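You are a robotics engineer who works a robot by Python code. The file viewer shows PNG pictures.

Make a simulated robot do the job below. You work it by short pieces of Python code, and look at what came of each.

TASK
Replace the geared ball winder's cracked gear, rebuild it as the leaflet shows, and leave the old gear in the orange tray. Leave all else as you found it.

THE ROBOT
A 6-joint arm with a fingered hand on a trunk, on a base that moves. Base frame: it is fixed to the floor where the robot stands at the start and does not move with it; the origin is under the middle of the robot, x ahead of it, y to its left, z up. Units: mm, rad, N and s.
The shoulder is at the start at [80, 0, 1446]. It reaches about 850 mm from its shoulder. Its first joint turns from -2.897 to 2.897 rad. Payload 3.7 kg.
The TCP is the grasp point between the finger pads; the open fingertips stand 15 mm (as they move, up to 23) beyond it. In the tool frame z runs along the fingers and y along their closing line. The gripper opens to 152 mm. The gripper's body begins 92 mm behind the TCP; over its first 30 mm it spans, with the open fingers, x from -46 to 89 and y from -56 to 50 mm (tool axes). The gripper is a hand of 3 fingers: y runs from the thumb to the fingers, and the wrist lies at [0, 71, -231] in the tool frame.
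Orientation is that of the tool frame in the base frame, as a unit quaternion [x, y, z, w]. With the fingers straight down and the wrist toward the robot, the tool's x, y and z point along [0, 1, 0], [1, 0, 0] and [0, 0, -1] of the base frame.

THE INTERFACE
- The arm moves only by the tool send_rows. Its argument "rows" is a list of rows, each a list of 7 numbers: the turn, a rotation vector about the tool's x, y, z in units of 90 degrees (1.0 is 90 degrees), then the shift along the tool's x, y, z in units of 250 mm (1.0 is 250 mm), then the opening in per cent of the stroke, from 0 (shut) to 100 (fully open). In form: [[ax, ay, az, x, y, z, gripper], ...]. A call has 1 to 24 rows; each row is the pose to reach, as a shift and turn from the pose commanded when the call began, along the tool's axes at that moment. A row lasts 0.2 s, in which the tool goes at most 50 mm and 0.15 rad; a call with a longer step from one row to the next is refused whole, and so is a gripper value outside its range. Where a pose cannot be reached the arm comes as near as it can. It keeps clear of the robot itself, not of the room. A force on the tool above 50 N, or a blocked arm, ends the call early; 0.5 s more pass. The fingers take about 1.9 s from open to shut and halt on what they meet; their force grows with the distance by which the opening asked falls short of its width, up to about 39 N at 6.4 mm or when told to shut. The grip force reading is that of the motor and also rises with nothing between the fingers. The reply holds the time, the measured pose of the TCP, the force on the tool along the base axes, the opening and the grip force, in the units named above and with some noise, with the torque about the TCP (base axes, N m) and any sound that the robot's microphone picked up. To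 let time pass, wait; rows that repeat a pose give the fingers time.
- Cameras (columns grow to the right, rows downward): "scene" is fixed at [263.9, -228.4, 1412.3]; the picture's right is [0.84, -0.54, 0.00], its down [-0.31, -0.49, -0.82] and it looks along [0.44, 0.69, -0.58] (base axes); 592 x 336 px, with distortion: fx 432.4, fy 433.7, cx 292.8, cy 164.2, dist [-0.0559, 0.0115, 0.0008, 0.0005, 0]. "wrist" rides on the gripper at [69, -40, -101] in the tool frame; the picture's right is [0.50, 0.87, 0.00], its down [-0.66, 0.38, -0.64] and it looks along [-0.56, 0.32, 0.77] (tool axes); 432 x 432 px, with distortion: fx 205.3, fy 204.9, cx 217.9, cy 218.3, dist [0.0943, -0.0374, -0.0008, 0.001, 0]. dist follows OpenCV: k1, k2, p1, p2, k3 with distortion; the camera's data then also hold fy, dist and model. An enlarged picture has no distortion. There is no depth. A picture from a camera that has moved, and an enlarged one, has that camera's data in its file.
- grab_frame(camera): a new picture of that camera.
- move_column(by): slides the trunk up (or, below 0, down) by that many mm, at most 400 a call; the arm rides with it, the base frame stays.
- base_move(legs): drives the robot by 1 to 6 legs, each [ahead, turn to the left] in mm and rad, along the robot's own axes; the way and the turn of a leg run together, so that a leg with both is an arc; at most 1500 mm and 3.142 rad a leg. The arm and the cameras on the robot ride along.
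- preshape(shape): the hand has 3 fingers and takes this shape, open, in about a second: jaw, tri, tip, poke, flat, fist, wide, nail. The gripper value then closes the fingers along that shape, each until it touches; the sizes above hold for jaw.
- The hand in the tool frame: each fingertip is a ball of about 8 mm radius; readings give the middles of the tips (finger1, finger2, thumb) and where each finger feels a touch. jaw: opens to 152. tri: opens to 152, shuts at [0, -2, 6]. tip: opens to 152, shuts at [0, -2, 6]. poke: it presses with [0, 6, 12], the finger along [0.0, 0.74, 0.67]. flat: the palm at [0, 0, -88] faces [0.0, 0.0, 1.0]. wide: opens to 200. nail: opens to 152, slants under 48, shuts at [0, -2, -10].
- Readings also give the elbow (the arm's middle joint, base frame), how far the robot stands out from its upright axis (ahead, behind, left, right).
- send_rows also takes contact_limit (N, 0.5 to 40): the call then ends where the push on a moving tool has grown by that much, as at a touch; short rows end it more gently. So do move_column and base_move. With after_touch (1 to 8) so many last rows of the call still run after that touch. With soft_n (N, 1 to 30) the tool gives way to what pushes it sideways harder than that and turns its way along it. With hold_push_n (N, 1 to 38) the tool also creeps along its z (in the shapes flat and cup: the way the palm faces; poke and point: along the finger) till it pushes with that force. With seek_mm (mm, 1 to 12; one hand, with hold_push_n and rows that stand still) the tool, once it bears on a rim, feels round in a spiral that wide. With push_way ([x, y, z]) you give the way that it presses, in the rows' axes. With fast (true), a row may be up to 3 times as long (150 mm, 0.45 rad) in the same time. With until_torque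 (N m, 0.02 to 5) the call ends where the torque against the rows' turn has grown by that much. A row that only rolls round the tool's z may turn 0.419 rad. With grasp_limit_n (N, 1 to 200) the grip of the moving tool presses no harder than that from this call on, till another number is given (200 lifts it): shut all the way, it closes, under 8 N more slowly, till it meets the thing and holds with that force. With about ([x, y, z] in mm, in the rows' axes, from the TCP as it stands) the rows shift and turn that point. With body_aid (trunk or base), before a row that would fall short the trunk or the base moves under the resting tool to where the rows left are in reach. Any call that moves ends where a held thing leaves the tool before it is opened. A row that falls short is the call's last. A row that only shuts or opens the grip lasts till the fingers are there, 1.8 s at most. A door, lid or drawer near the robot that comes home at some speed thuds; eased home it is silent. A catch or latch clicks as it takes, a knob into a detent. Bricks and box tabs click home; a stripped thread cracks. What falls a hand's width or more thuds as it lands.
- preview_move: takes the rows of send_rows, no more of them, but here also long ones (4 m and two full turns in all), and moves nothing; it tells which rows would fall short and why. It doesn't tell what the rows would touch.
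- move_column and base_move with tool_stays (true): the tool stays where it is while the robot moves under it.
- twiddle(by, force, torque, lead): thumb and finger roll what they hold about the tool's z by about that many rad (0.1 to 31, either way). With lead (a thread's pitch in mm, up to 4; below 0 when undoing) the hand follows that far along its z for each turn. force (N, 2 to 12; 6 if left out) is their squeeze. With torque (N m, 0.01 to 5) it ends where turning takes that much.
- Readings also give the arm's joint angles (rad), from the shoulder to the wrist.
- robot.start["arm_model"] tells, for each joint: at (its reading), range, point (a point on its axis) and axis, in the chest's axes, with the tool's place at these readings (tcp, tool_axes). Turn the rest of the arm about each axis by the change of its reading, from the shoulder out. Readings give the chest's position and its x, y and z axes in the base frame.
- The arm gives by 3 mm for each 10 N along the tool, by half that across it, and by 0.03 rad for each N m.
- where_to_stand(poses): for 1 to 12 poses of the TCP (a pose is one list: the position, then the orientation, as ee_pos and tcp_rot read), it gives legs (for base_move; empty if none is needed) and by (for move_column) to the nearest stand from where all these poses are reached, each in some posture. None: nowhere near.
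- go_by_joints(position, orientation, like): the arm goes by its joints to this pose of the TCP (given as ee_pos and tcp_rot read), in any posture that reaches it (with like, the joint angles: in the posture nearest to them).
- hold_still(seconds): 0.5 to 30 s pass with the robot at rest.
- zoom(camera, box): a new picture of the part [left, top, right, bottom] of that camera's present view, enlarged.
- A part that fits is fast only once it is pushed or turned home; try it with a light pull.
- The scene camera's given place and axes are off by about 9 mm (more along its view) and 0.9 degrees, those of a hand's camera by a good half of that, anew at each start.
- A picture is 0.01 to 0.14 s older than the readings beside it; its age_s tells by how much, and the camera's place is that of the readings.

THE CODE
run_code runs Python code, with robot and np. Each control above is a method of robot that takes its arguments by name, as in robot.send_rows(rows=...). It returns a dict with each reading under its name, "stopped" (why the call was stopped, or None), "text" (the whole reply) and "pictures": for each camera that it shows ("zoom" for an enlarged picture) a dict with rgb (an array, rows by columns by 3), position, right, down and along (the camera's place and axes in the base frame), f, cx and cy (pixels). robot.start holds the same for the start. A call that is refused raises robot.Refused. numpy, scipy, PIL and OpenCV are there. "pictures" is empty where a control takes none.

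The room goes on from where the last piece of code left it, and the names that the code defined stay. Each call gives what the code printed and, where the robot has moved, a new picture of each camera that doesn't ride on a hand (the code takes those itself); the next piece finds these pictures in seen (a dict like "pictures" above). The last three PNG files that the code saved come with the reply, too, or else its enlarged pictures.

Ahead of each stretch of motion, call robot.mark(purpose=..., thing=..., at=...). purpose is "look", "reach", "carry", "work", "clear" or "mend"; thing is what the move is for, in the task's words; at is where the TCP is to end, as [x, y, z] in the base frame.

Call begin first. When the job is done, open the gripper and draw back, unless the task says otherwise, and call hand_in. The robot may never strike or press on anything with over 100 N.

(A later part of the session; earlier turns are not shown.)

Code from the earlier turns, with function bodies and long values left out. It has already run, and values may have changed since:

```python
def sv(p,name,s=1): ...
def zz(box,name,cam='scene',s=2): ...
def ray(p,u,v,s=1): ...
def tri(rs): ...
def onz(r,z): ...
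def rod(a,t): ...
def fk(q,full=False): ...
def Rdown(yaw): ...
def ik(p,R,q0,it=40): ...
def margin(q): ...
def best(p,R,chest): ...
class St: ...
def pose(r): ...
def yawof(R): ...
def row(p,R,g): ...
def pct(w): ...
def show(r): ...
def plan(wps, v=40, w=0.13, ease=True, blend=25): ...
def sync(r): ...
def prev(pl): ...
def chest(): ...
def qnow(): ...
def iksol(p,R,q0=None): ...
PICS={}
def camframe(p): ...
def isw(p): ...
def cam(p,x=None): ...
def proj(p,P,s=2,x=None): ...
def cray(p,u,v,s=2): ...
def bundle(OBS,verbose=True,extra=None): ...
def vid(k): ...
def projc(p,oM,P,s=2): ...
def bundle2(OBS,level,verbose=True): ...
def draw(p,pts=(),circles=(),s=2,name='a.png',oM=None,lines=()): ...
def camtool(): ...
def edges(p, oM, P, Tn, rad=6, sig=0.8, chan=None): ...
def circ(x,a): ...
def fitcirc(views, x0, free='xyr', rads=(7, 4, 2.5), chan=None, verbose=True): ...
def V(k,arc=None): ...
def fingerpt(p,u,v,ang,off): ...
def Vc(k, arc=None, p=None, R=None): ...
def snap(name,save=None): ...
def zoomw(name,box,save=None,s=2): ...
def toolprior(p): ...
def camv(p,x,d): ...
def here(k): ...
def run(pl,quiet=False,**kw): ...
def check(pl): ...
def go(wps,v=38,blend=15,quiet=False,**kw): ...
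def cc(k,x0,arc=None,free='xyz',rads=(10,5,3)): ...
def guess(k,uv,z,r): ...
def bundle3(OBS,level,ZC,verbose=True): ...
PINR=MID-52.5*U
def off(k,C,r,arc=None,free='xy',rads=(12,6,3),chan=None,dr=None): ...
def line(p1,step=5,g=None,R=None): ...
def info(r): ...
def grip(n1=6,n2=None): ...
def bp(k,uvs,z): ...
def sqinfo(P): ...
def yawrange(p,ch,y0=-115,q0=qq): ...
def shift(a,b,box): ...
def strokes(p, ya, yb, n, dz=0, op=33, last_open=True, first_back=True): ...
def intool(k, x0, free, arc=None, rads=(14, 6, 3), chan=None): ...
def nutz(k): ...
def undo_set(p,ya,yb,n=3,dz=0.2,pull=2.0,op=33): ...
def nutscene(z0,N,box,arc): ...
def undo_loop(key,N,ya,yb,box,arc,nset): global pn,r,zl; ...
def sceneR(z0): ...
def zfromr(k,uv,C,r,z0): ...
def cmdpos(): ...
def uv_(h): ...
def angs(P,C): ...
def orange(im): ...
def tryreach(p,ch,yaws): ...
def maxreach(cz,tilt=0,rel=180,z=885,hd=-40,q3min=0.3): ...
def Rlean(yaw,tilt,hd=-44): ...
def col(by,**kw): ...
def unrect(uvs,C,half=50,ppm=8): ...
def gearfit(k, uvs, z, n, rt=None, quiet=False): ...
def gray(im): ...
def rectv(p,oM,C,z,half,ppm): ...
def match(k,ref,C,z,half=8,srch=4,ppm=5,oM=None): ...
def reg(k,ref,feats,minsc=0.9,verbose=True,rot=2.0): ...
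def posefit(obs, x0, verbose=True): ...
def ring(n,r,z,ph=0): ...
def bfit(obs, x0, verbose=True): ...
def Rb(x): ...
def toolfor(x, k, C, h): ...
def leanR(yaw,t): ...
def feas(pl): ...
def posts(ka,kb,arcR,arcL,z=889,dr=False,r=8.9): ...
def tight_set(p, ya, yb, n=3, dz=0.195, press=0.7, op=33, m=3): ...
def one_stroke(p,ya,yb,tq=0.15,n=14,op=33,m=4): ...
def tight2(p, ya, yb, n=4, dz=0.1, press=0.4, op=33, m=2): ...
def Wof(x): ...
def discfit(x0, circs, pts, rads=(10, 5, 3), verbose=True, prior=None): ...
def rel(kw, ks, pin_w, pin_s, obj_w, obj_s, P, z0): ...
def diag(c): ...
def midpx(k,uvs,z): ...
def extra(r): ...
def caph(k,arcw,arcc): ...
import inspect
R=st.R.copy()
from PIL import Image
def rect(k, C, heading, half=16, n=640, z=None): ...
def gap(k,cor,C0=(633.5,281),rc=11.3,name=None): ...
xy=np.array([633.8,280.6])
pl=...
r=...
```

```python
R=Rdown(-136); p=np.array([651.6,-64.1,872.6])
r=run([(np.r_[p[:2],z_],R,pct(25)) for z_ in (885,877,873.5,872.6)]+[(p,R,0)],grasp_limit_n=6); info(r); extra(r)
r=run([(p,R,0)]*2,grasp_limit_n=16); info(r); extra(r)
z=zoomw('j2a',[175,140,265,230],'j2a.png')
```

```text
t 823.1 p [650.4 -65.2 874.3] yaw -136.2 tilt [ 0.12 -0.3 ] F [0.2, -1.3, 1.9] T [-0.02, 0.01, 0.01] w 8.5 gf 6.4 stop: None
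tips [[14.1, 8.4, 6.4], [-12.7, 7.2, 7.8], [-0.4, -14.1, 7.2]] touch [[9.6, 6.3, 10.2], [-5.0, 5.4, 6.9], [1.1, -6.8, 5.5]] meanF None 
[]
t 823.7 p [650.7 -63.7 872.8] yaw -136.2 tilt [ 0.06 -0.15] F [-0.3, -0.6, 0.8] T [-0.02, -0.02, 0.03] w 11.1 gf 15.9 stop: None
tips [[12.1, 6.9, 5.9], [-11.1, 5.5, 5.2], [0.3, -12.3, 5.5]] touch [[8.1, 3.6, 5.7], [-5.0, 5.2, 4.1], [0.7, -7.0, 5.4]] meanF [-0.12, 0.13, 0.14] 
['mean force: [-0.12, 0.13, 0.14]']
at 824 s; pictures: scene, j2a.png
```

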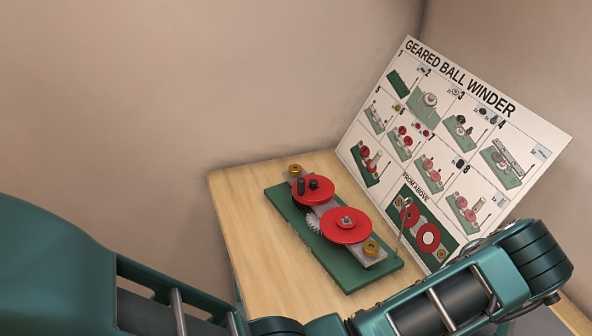

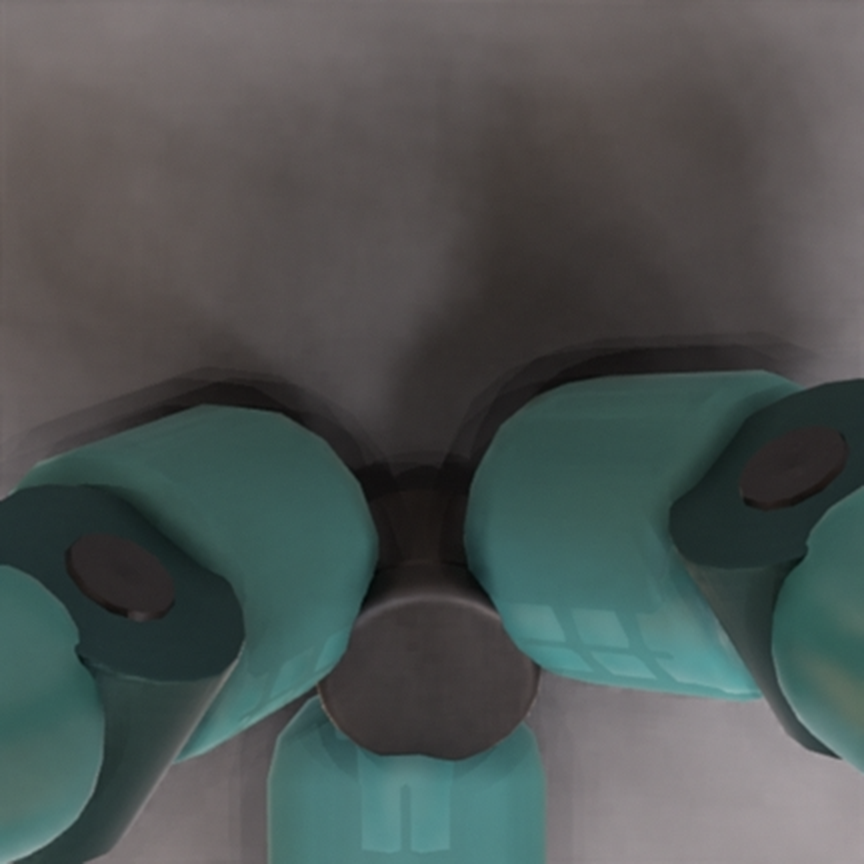

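```python
robot.mark(purpose='carry',thing='second black cap',at=[628.3,176.0,928.0])
wps=[((651.6,-64.1,905),-136,0),((594,5,950),-136,0),((590,105,956),-132,0),((629.6,177.2,956),-130,0),((629.6,177.2,941.5),-130,0)]
pl=plan(wps,v=38,blend=12); print(feas(pl))
r=run(check(pl),grasp_limit_n=16); info(r); extra(r)
z=zoomw('j3a',[175,140,265,230],'j3a.png')
PICS['S65']=zz([327,195,367,235],'S65.png')
```

```text
[0.41, 0.33, 0.26, 0.19, 0.19, 0.21, 0.23, 0.29, 0.32, 0.33]
t 826.2 p [629.5 176.8 942.5] yaw -130.5 tilt [-0.15 -0.07] F [-0.8, -1.0, -0.7] T [0.02, 0.0, -0.01] w 11.1 gf 16.2 stop: None
tips [[12.1, 6.9, 5.9], [-11.1, 5.5, 5.2], [0.3, -12.3, 5.5]] touch [[7.5, 4.1, 4.7], [-6.4, 5.3, 4.1], [1.5, -7.1, 5.6]] meanF None 
[]
at 826 s; pictures: scene, j3a.png, S65.png
```

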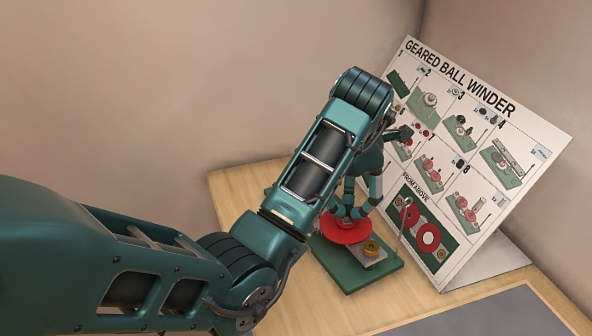

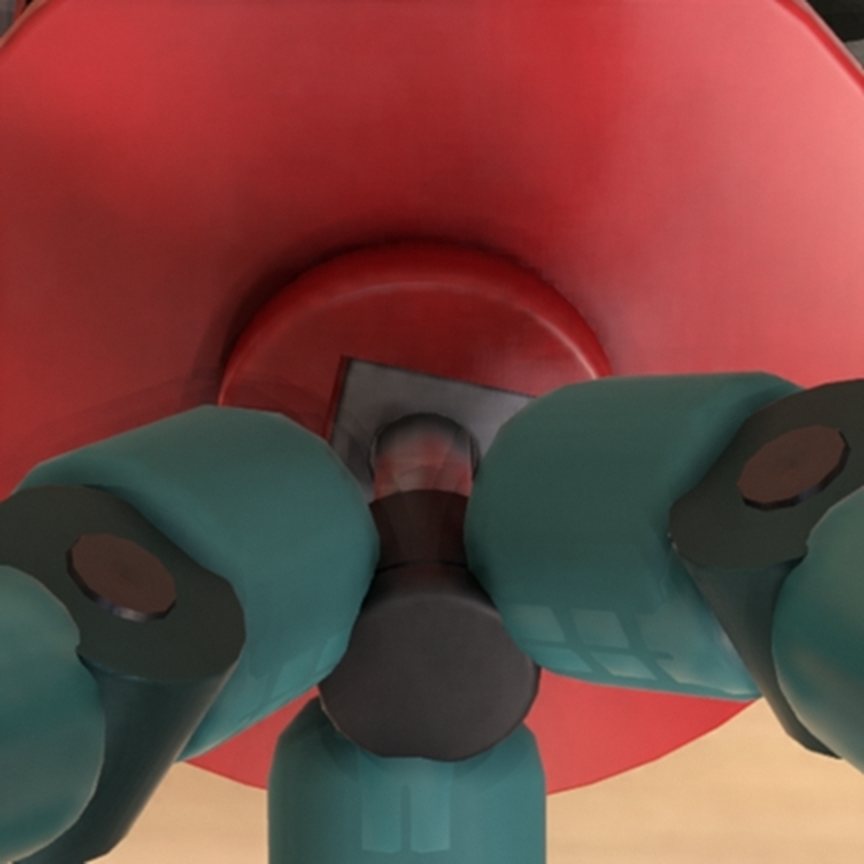

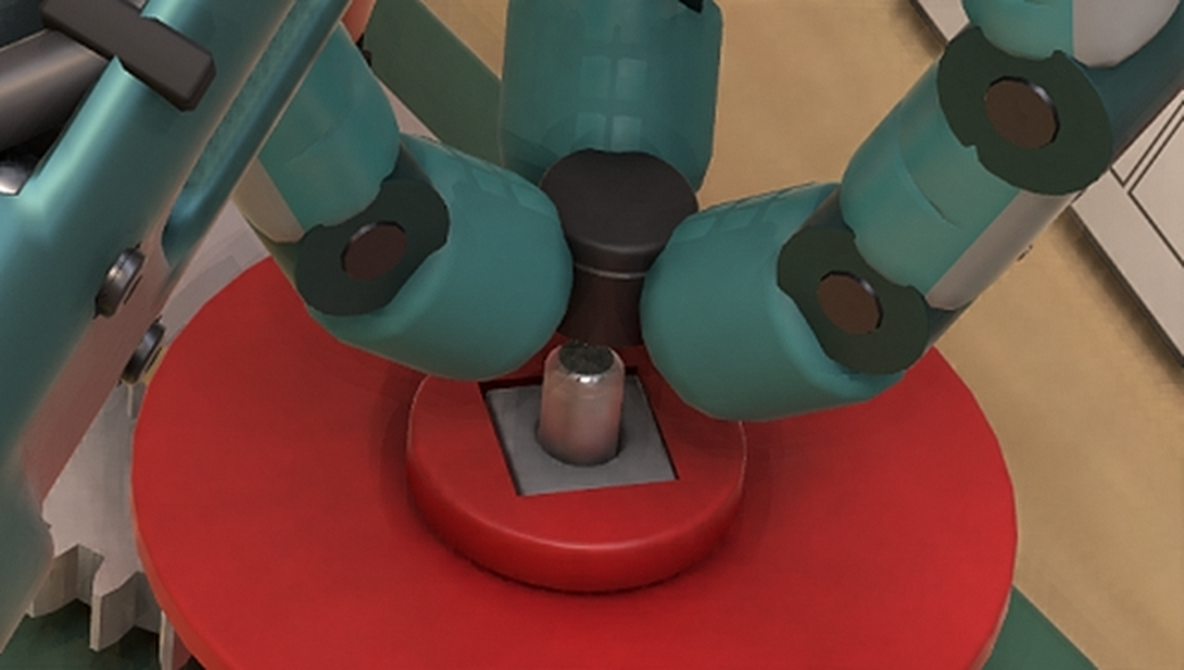

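```python
k='j3a'; h=yawof(here(k)[1])+120; t=here(k)[0]; print('tool',t)
capw=fitcirc([V(k,[(h+75,h+125),(h+235,h+285)])],[t[0]-0.5,t[1]-1,t[2]-3.6,7.84],'xy',rads=(25,10,4))
pinw=fitcirc([V(k,[(h-100,h+100)])],[*PINR[:2],909.5,4.3],'xy',rads=(14,6,3))
draw(PICS[k],circles=[(capw[:3],capw[3]),(pinw[:3],pinw[3])],oM=V(k)[1],name='a.png')
k='S65'
cs=bp(k,[(619,205)],t[2]-3.3)[0]; ps=bp(k,[(586,358)],920.3)[0]; pb=bp(k,[(579,440)],909.7)[0]; print(cs,ps,pb)
caps=fitcirc([V(k,[(-40,150)])],[*cs[:2],t[2]-3.6,7.84],'xy',rads=(12,6,3))
draw(PICS[k],circles=[(caps[:3],caps[3]),(np.r_[ps[:2],919.3],4),(np.r_[ps[:2],909.7],4)],oM=V(k)[1],name='b.png')
o=V('S65')[1][0]; d=(PINR[:2]-o[:2]); d/=np.linalg.norm(d); ls=np.array([d[1],-d[0]])
lw=np.array([-np.sin(np.radians(h)),np.cos(np.radians(h))])
print('scene lat',(caps[:2]-ps[:2])@ls,(caps[:2]-pb[:2])@ls,'wrist lat',(capw[:2]-pinw[:2])@lw,'wrist full',capw[:2]-pinw[:2])
print(np.linalg.solve(np.array([ls,lw]),[(caps[:2]-(ps[:2]+pb[:2])/2)@ls,(capw[:2]-pinw[:2])@lw]))
```

```text
tool [629.39 177.02 942.85]
circle [627.24 176.16 939.25   7.84] n 24 med 0.73
circle [627.96 175.98 909.5    4.3 ] n 43 med 0.31
[630.74 175.9  939.55] [628.38 175.84 920.3 ] [628.04 175.28 909.7 ]
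circle [631.32 176.81 939.25   7.84] n 44 med 0.56
scene lat 1.534370660569385 1.4080569130368277 wrist lat 0.047603365334778734 wrist full [-0.72  0.18]
[ 1.74 -0.27]
at 826 s; pictures: a.png, b.png
```

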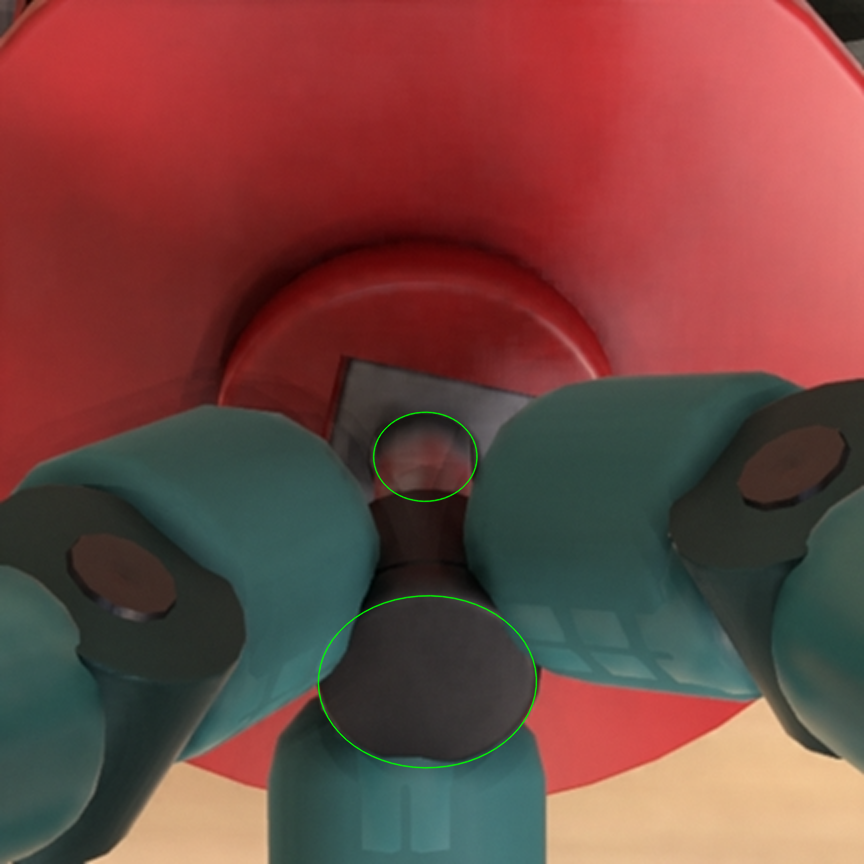

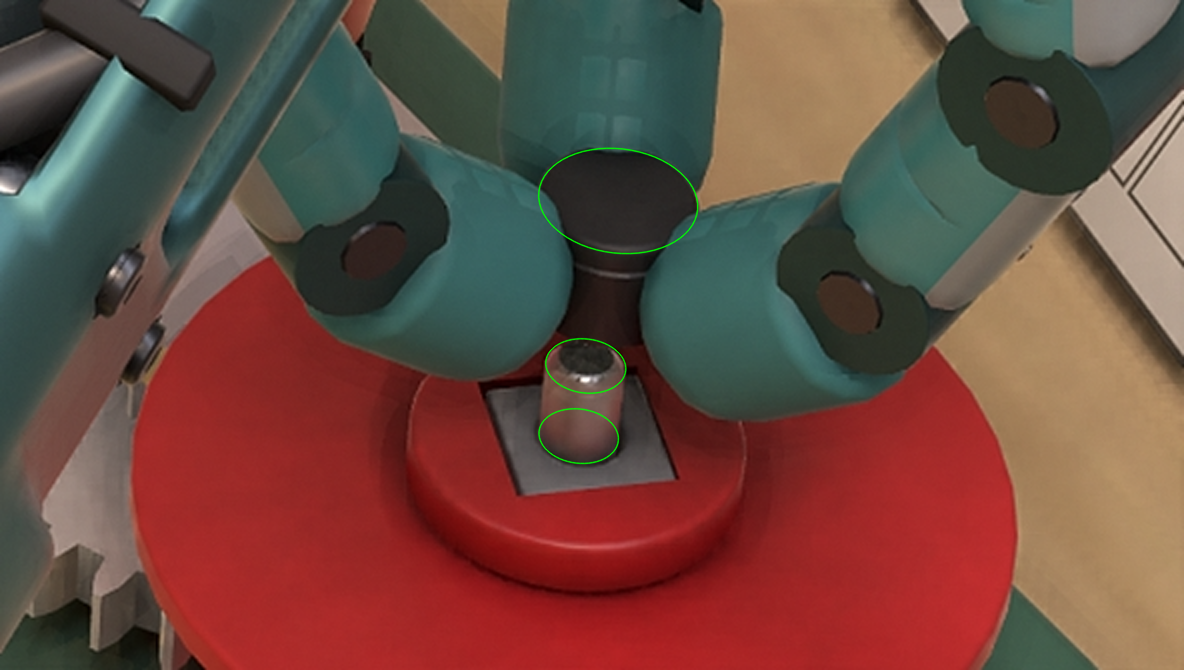

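```python
for k in ['S1','S2','S3','S4','S5','S65']:
    p=PICS[k]; uv=projc(p,V(k)[1],np.array([[*PINR[:2],902.3]]),1); print(k,p['rgb'].shape,uv,p['f'])
for k in ['S1','S2','S5','S65']:
    try:
        x=fitcirc([V(k,[(150,330)])],[*PINR[:2],902.0,45.],'xyr',rads=(14,6,3))
        draw(PICS[k],circles=[(x[:3],x[3])],oM=V(k)[1],name='d_'+k+'.png')
    except Exception as e: print(k,e)
```

```text
S1 (335, 592, 3) [[424.69 289.35]] 1809.9
S2 (335, 592, 3) [[230.51 113.42]] 1436.5
S3 (335, 592, 3) [[269.15 177.18]] 2623.6
S4 (335, 592, 3) [[498.85 390.67]] 2635.8
S5 (335, 592, 3) [[271.42 190.1 ]] 2407.2
S65 (335, 592, 3) [[285.25 243.68]] 3608.1
circle [626.67 174.06 902.    44.74] n 14 med 0.24
circle [628.54 179.4  902.    47.32] n 38 med 0.54
circle [628.13 175.09 902.    44.9 ] n 15 med 1.76
circle [626.56 174.   902.    44.65] n 14 med 0.18
at 826 s; pictures: d_S2.png, d_S5.png, d_S65.png
```

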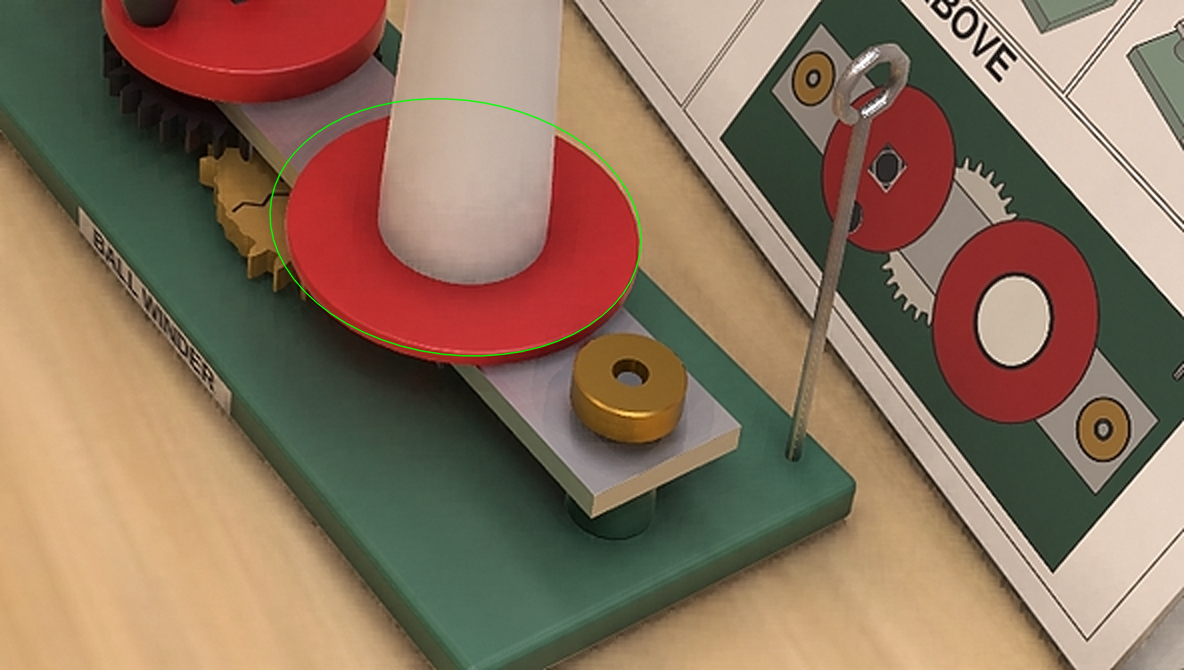

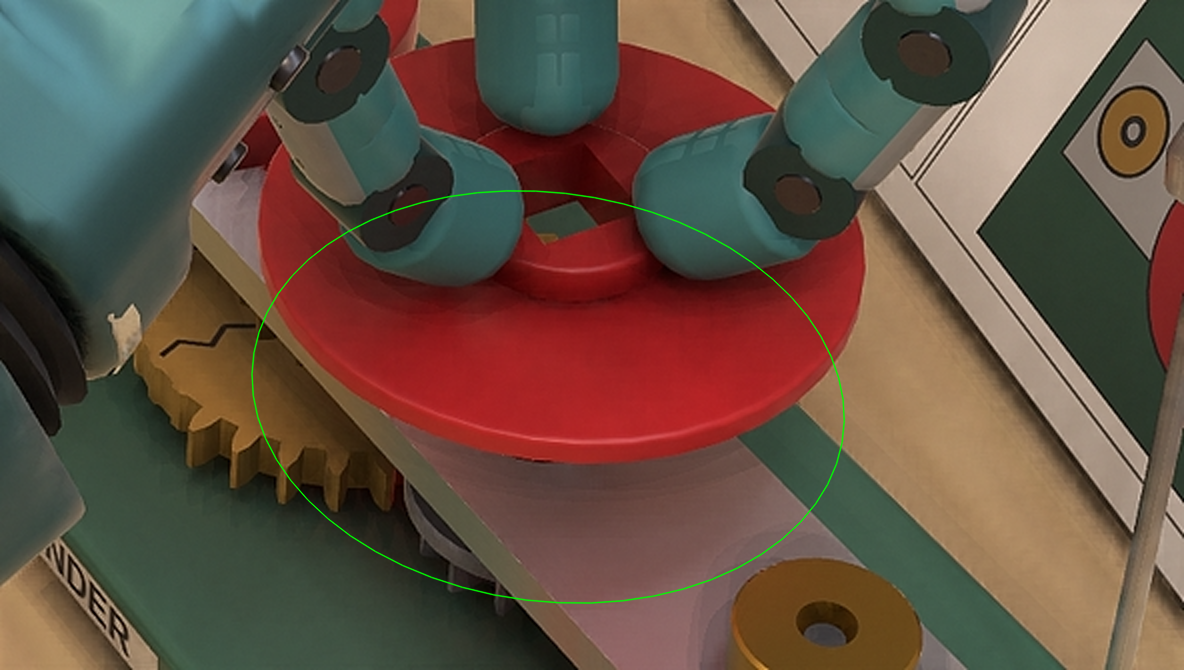

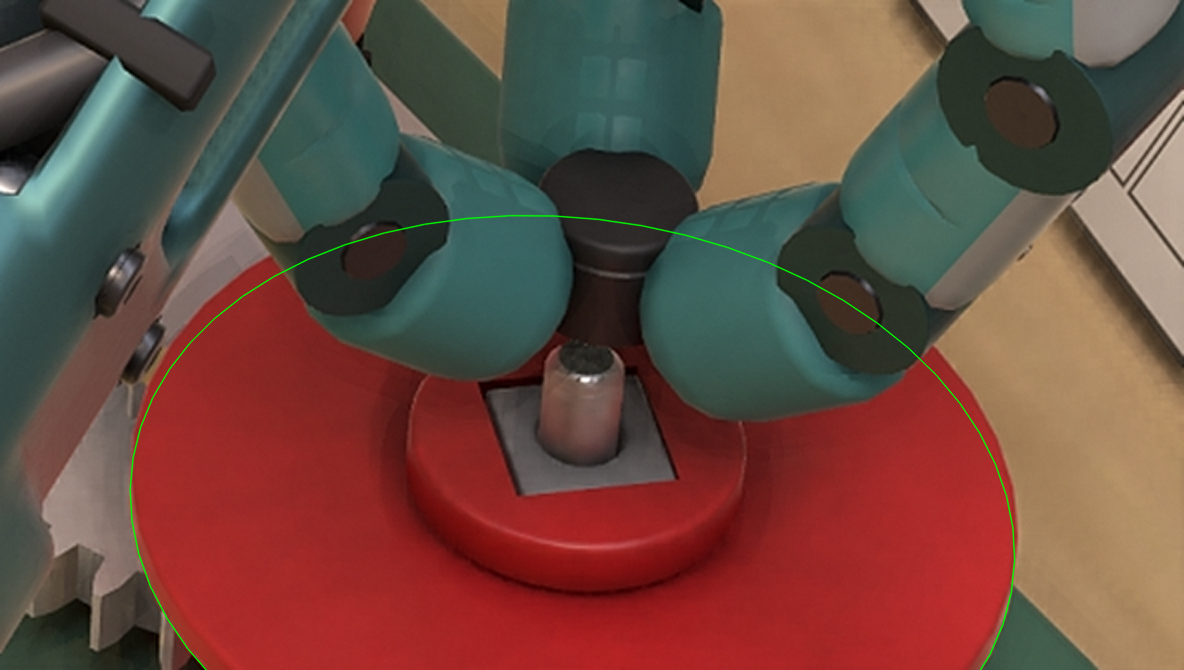

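```python
R=Rdown(-130); xy=np.array([628.1,177.3])
r=run([(np.r_[xy,z_],R,0) for z_ in (940.5,938.5,936.5,934.5,932.5,930.5,928.5)],grasp_limit_n=16,contact_limit=3); info(r); extra(r)
z=zoomw('j4a',[175,140,265,230],'j4a.png')
PICS['S66']=zz([327,195,367,235],'S66.png')
```

```text
t 828.1 p [628.7 177.3 931.5] yaw -130.5 tilt [ 0. -0.] F [0.2, 0.0, 0.3] T [0.03, 0.01, -0.04] w 10.9 gf 16.2 stop: None
tips [[12.1, 6.9, 5.9], [-11.1, 5.5, 5.2], [-0.6, -11.3, 5.2]] touch [[8.2, 3.9, 5.0], [-6.6, 4.2, 3.4], [0.8, -5.1, 4.3]] meanF None 
[]
at 828 s; pictures: scene, j4a.png, S66.png
```

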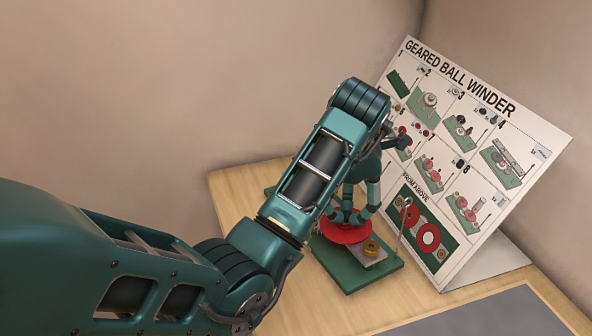

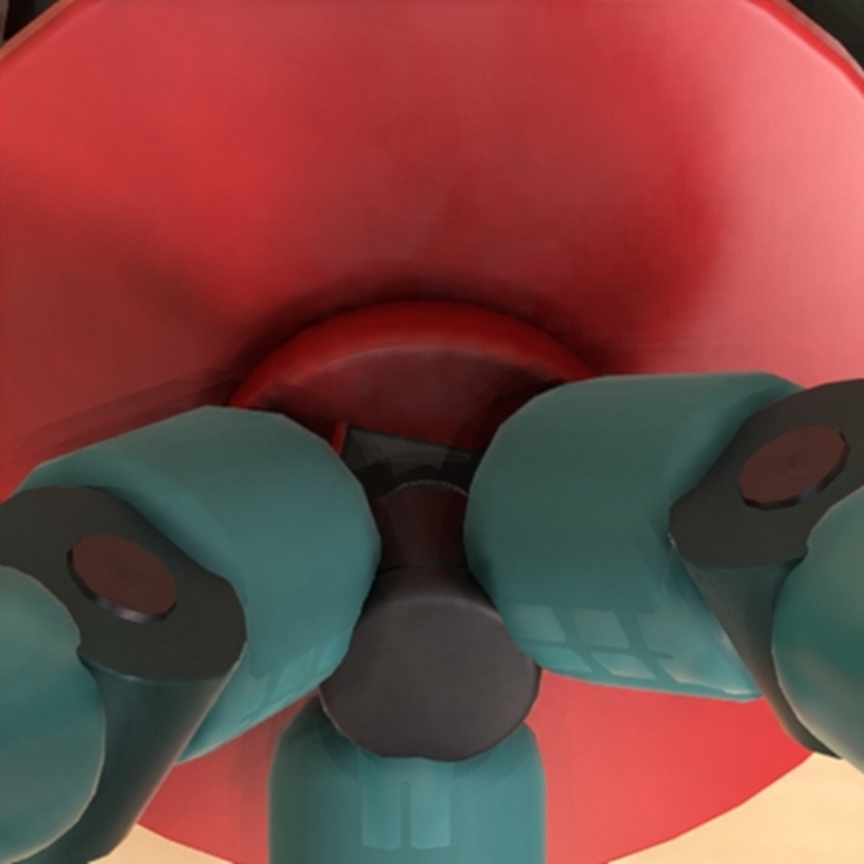

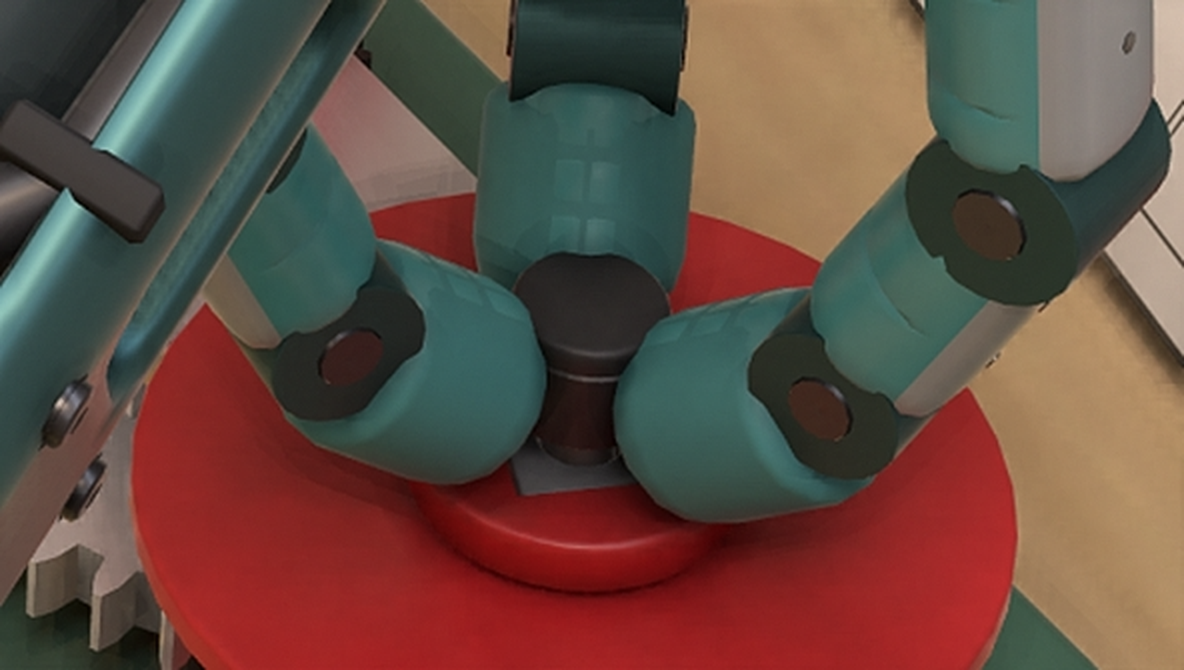

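```python
r=run([(np.r_[xy,928.5],R,pct(26))],grasp_limit_n=16,quiet=True); extra(r)
z=zoomw('j5a',[175,140,265,230],'j5a.png')
robot.mark(purpose='work',thing='second black cap (press home)',at=[628.0,176.2,939.5])
xy=np.array([628.0,176.2])
r=run([(np.r_[xy,935],R,pct(26)),(np.r_[xy,944],R,pct(26)),(np.r_[xy,947],R,pct(12)),(np.r_[xy,947],R,0),(np.r_[xy,946],R,0)],grasp_limit_n=25); info(r); extra(r)
z=zoomw('j6a',[175,140,265,230],'j6a.png')
PICS['S67']=zz([327,195,367,235],'S67.png')
```

```text
['mean force: [0.03, -0.06, -0.16]']
t 831.8 p [626.9 175.  946.3] yaw -130.5 tilt [ 0. -0.] F [0.3, -0.6, 0.0] T [0.01, 0.02, 0.0] w 0.0 gf 25.1 stop: None
tips [[5.4, 3.2, 6.5], [-5.2, 2.7, 5.9], [-0.1, -5.7, 6.0]] touch None meanF None 
[]
at 832 s; pictures: scene, j5a.png, j6a.png, S67.png
```

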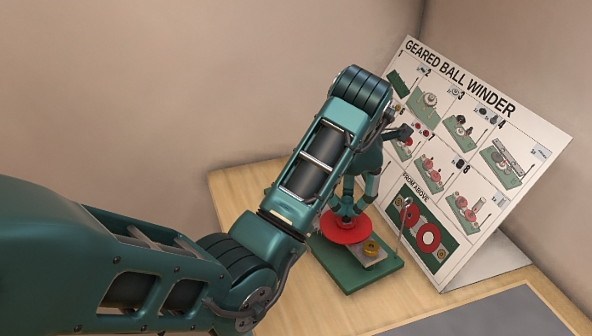

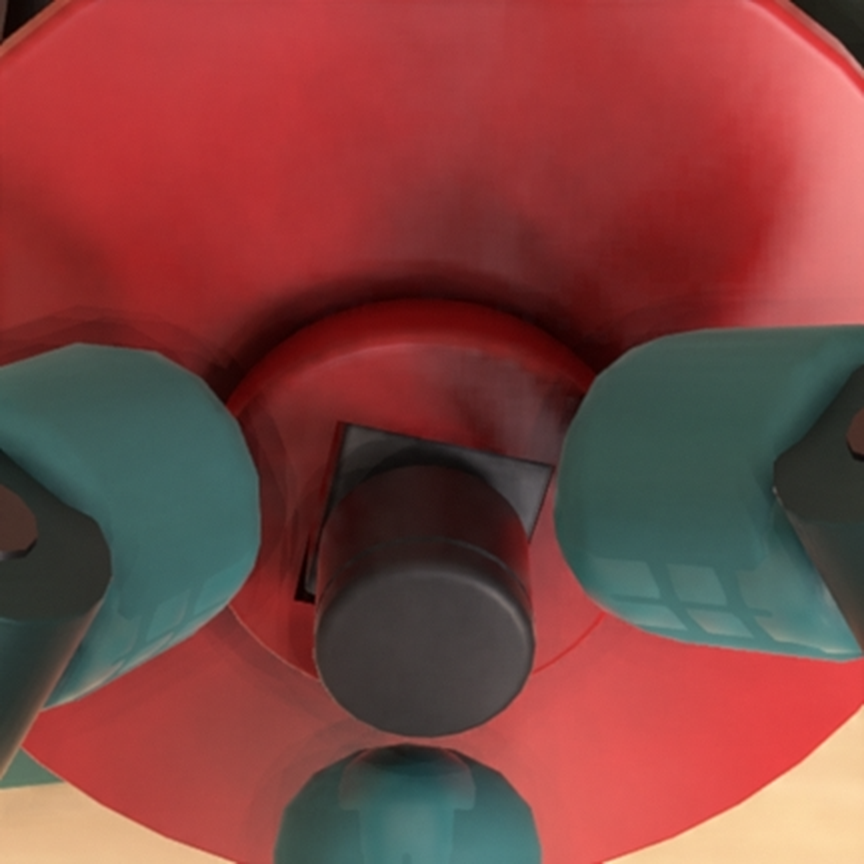

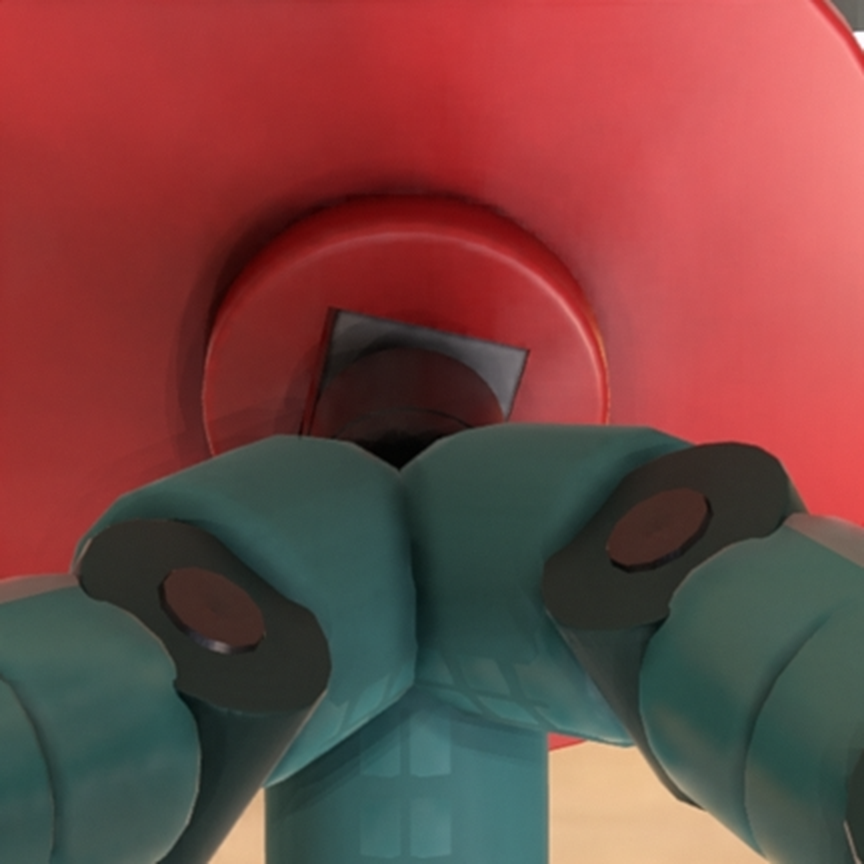

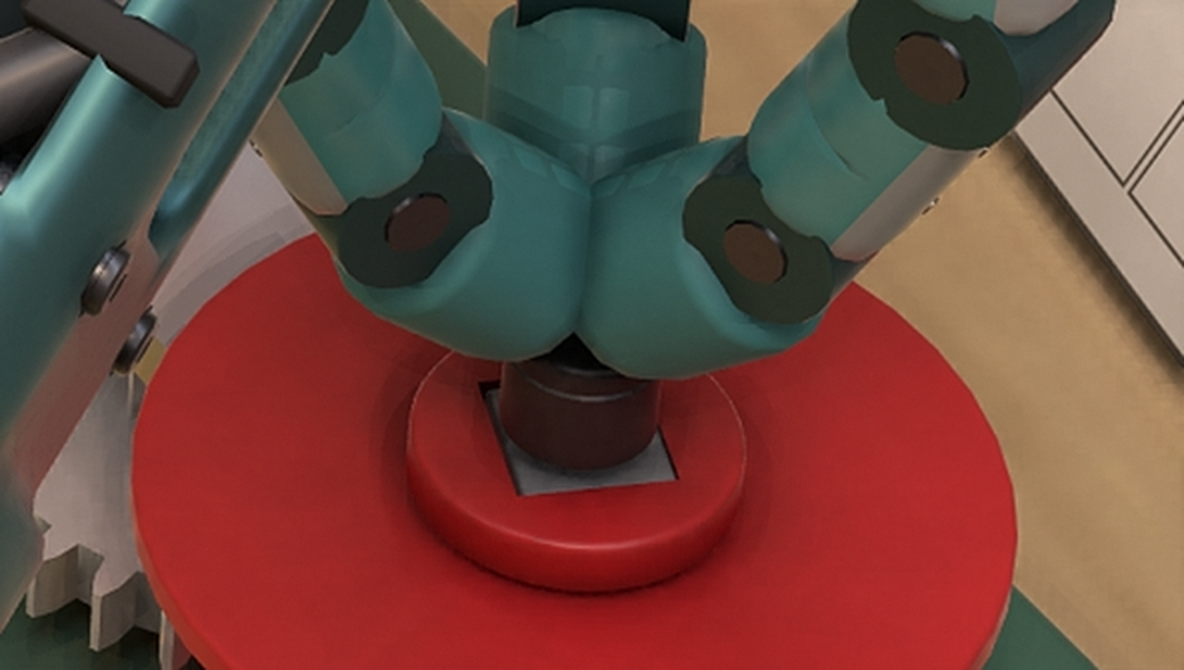

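```python
xy=np.array([628.4,176.5])
r=run([(np.r_[xy,z_],R,0) for z_ in (943,941,939,937,935,933,931,930,930,930)],grasp_limit_n=25); info(r); extra(r)
PICS['S68']=zz([327,195,367,235],'S68.png')
```

```text
t 833.9 p [628.  176.3 941.9] yaw -130.4 tilt [ 0.72 -0.02] F [-1.4, -1.3, 17.4] T [-0.11, 0.02, -0.02] w 0.0 gf 24.9 stop: None
tips [[4.2, 2.8, 6.6], [-5.2, 2.7, 5.9], [-0.1, -5.7, 6.0]] touch None meanF [-0.87, -1.73, 17.52] 
['mean force: [-0.87, -1.73, 17.52]', 'heard: snap']
at 834 s; pictures: scene, S68.png
```

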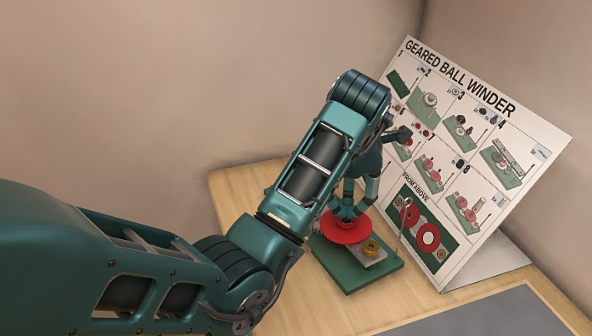

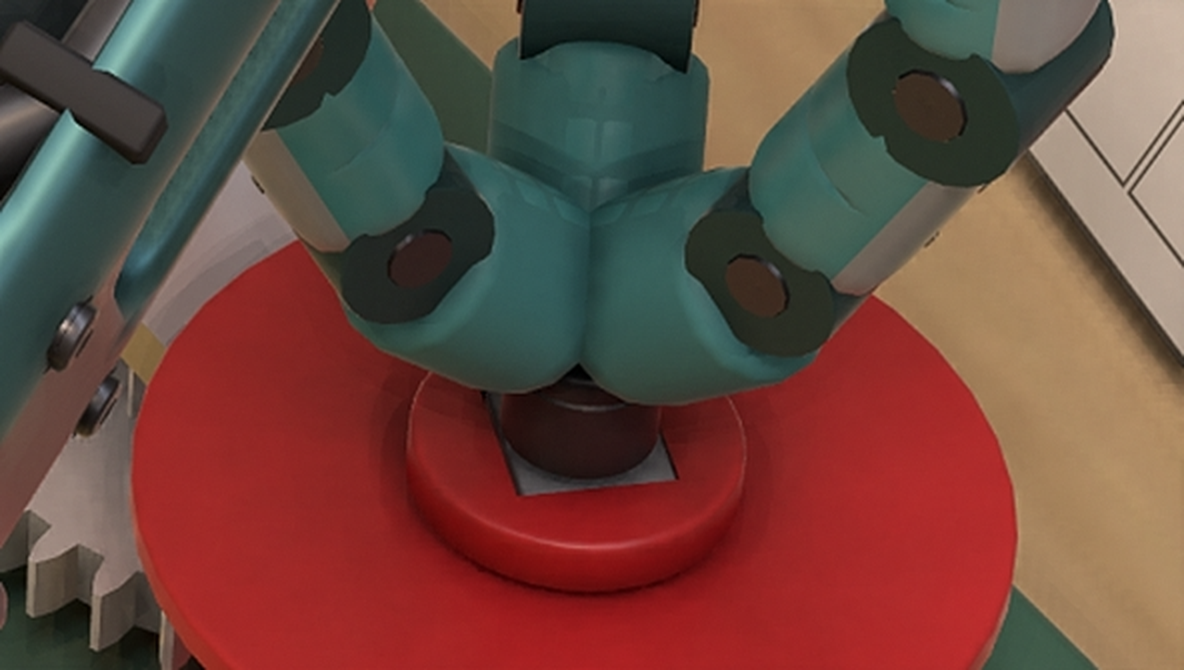

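```python
robot.mark(purpose='work',thing='second black cap (light pull)',at=[628.2,176.2,930.0])
xy=np.array([628.2,176.2])
r=run([(np.r_[xy,937],R,0),(np.r_[xy,944],R,0),(np.r_[xy,945.5],R,pct(13)),(np.r_[xy,944.5],R,pct(26)),(np.r_[xy,942],R,pct(26)),(np.r_[xy,936],R,pct(26)),(np.r_[xy,931],R,pct(26)),(np.r_[xy,928.8],R,pct(26)),(np.r_[xy,928.8],R,0)],grasp_limit_n=6); info(r); extra(r)
r=run([(np.r_[xy,930],R,0)]+[(np.r_[xy,930.8],R,0)]*3,grasp_limit_n=6); info(r); extra(r)
PICS['S69']=zz([327,195,367,235],'S69.png')
```

```text
t 837.5 p [627.3 176.7 929.7] yaw -130.3 tilt [ 0.11 -0.04] F [0.7, -0.7, -1.3] T [-0.02, 0.0, 0.0] w 10.2 gf 3.9 stop: None
tips [[12.8, 7.9, 6.8], [-11.7, 7.1, 6.3], [-0.4, -14.5, 4.9]] touch [[8.5, 5.9, 7.6], [-5.8, 4.1, 5.6], [0.5, -8.4, 7.0]] meanF None 
[]
t 838.3 p [627.6 176.9 930.2] yaw -130.3 tilt [-0.04 -0.11] F [1.0, 0.0, -3.2] T [0.0, 0.0, 0.01] w 10.5 gf 5.8 stop: None
tips [[12.8, 7.9, 6.8], [-11.7, 7.1, 6.3], [-0.5, -13.2, 6.7]] touch [[8.0, 5.3, 6.9], [-6.3, 4.3, 6.3], [2.1, -6.2, 6.5]] meanF [-0.07, -0.04, -2.4] 
['mean force: [-0.07, -0.04, -2.4]']
at 838 s; pictures: scene, S69.png
```

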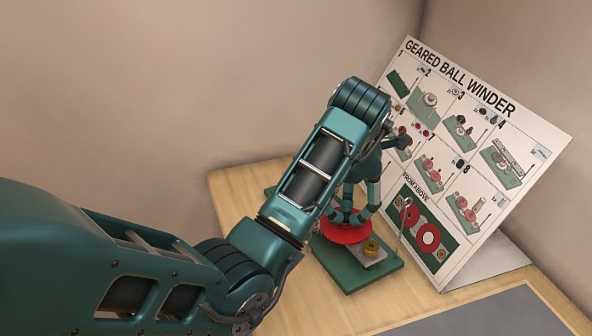

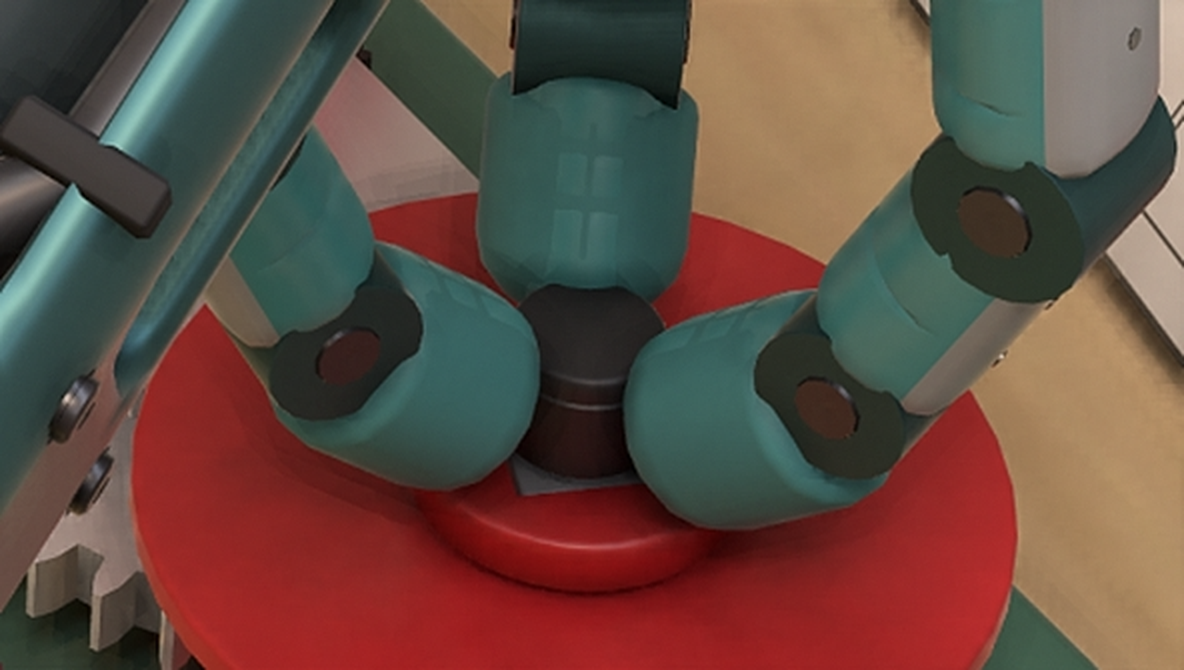

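```python
ks=['v3','v4','v5','v6','m1','m2']
for k in ['v3','v4','v4a','v5b','v5','v6b','v6','m1','m2','m2a','m2b','m3b']:
    p=PICS[k]
    try: print(k,p.get('cmd',[None])[0],here(k)[0].round(2),round(yawof(here(k)[1]),1),p.get('tips'))
    except Exception as e: print(k,e)
ims=[np.array(Image.fromarray(PICS[k]['rgb']).resize((600,600),Image.LANCZOS)) for k in ks]
Image.fromarray(np.vstack([np.hstack(ims[:3]),np.hstack(ims[3:])])).save('sp.png')
sv(PICS['S1'],'a.png',2)
w=snap('u0','u0.png')
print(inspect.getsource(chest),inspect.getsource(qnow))
```

```text
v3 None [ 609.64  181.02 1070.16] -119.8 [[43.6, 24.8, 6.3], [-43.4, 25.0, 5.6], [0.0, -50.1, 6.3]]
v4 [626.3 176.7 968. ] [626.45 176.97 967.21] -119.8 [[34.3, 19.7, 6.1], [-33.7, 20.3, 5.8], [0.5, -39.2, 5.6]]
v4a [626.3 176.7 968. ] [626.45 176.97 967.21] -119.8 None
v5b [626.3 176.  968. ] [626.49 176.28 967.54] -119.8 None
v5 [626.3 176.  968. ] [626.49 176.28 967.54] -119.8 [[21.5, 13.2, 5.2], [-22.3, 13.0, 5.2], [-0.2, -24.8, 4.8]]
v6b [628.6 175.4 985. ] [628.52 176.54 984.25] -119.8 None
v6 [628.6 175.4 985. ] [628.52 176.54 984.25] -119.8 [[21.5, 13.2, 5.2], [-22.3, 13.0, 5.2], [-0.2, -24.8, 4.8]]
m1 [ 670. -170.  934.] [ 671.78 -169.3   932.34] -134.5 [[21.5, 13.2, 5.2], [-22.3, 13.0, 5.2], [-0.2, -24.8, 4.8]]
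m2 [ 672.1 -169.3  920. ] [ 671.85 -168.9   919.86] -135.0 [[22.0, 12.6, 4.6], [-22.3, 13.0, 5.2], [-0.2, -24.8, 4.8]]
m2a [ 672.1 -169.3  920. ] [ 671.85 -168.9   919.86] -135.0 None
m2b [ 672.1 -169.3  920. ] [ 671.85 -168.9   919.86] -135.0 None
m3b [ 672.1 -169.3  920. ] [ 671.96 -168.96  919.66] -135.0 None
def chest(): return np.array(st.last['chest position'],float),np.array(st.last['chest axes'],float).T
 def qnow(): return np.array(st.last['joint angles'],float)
at 838 s; pictures: sp.png, a.png, u0.png
```

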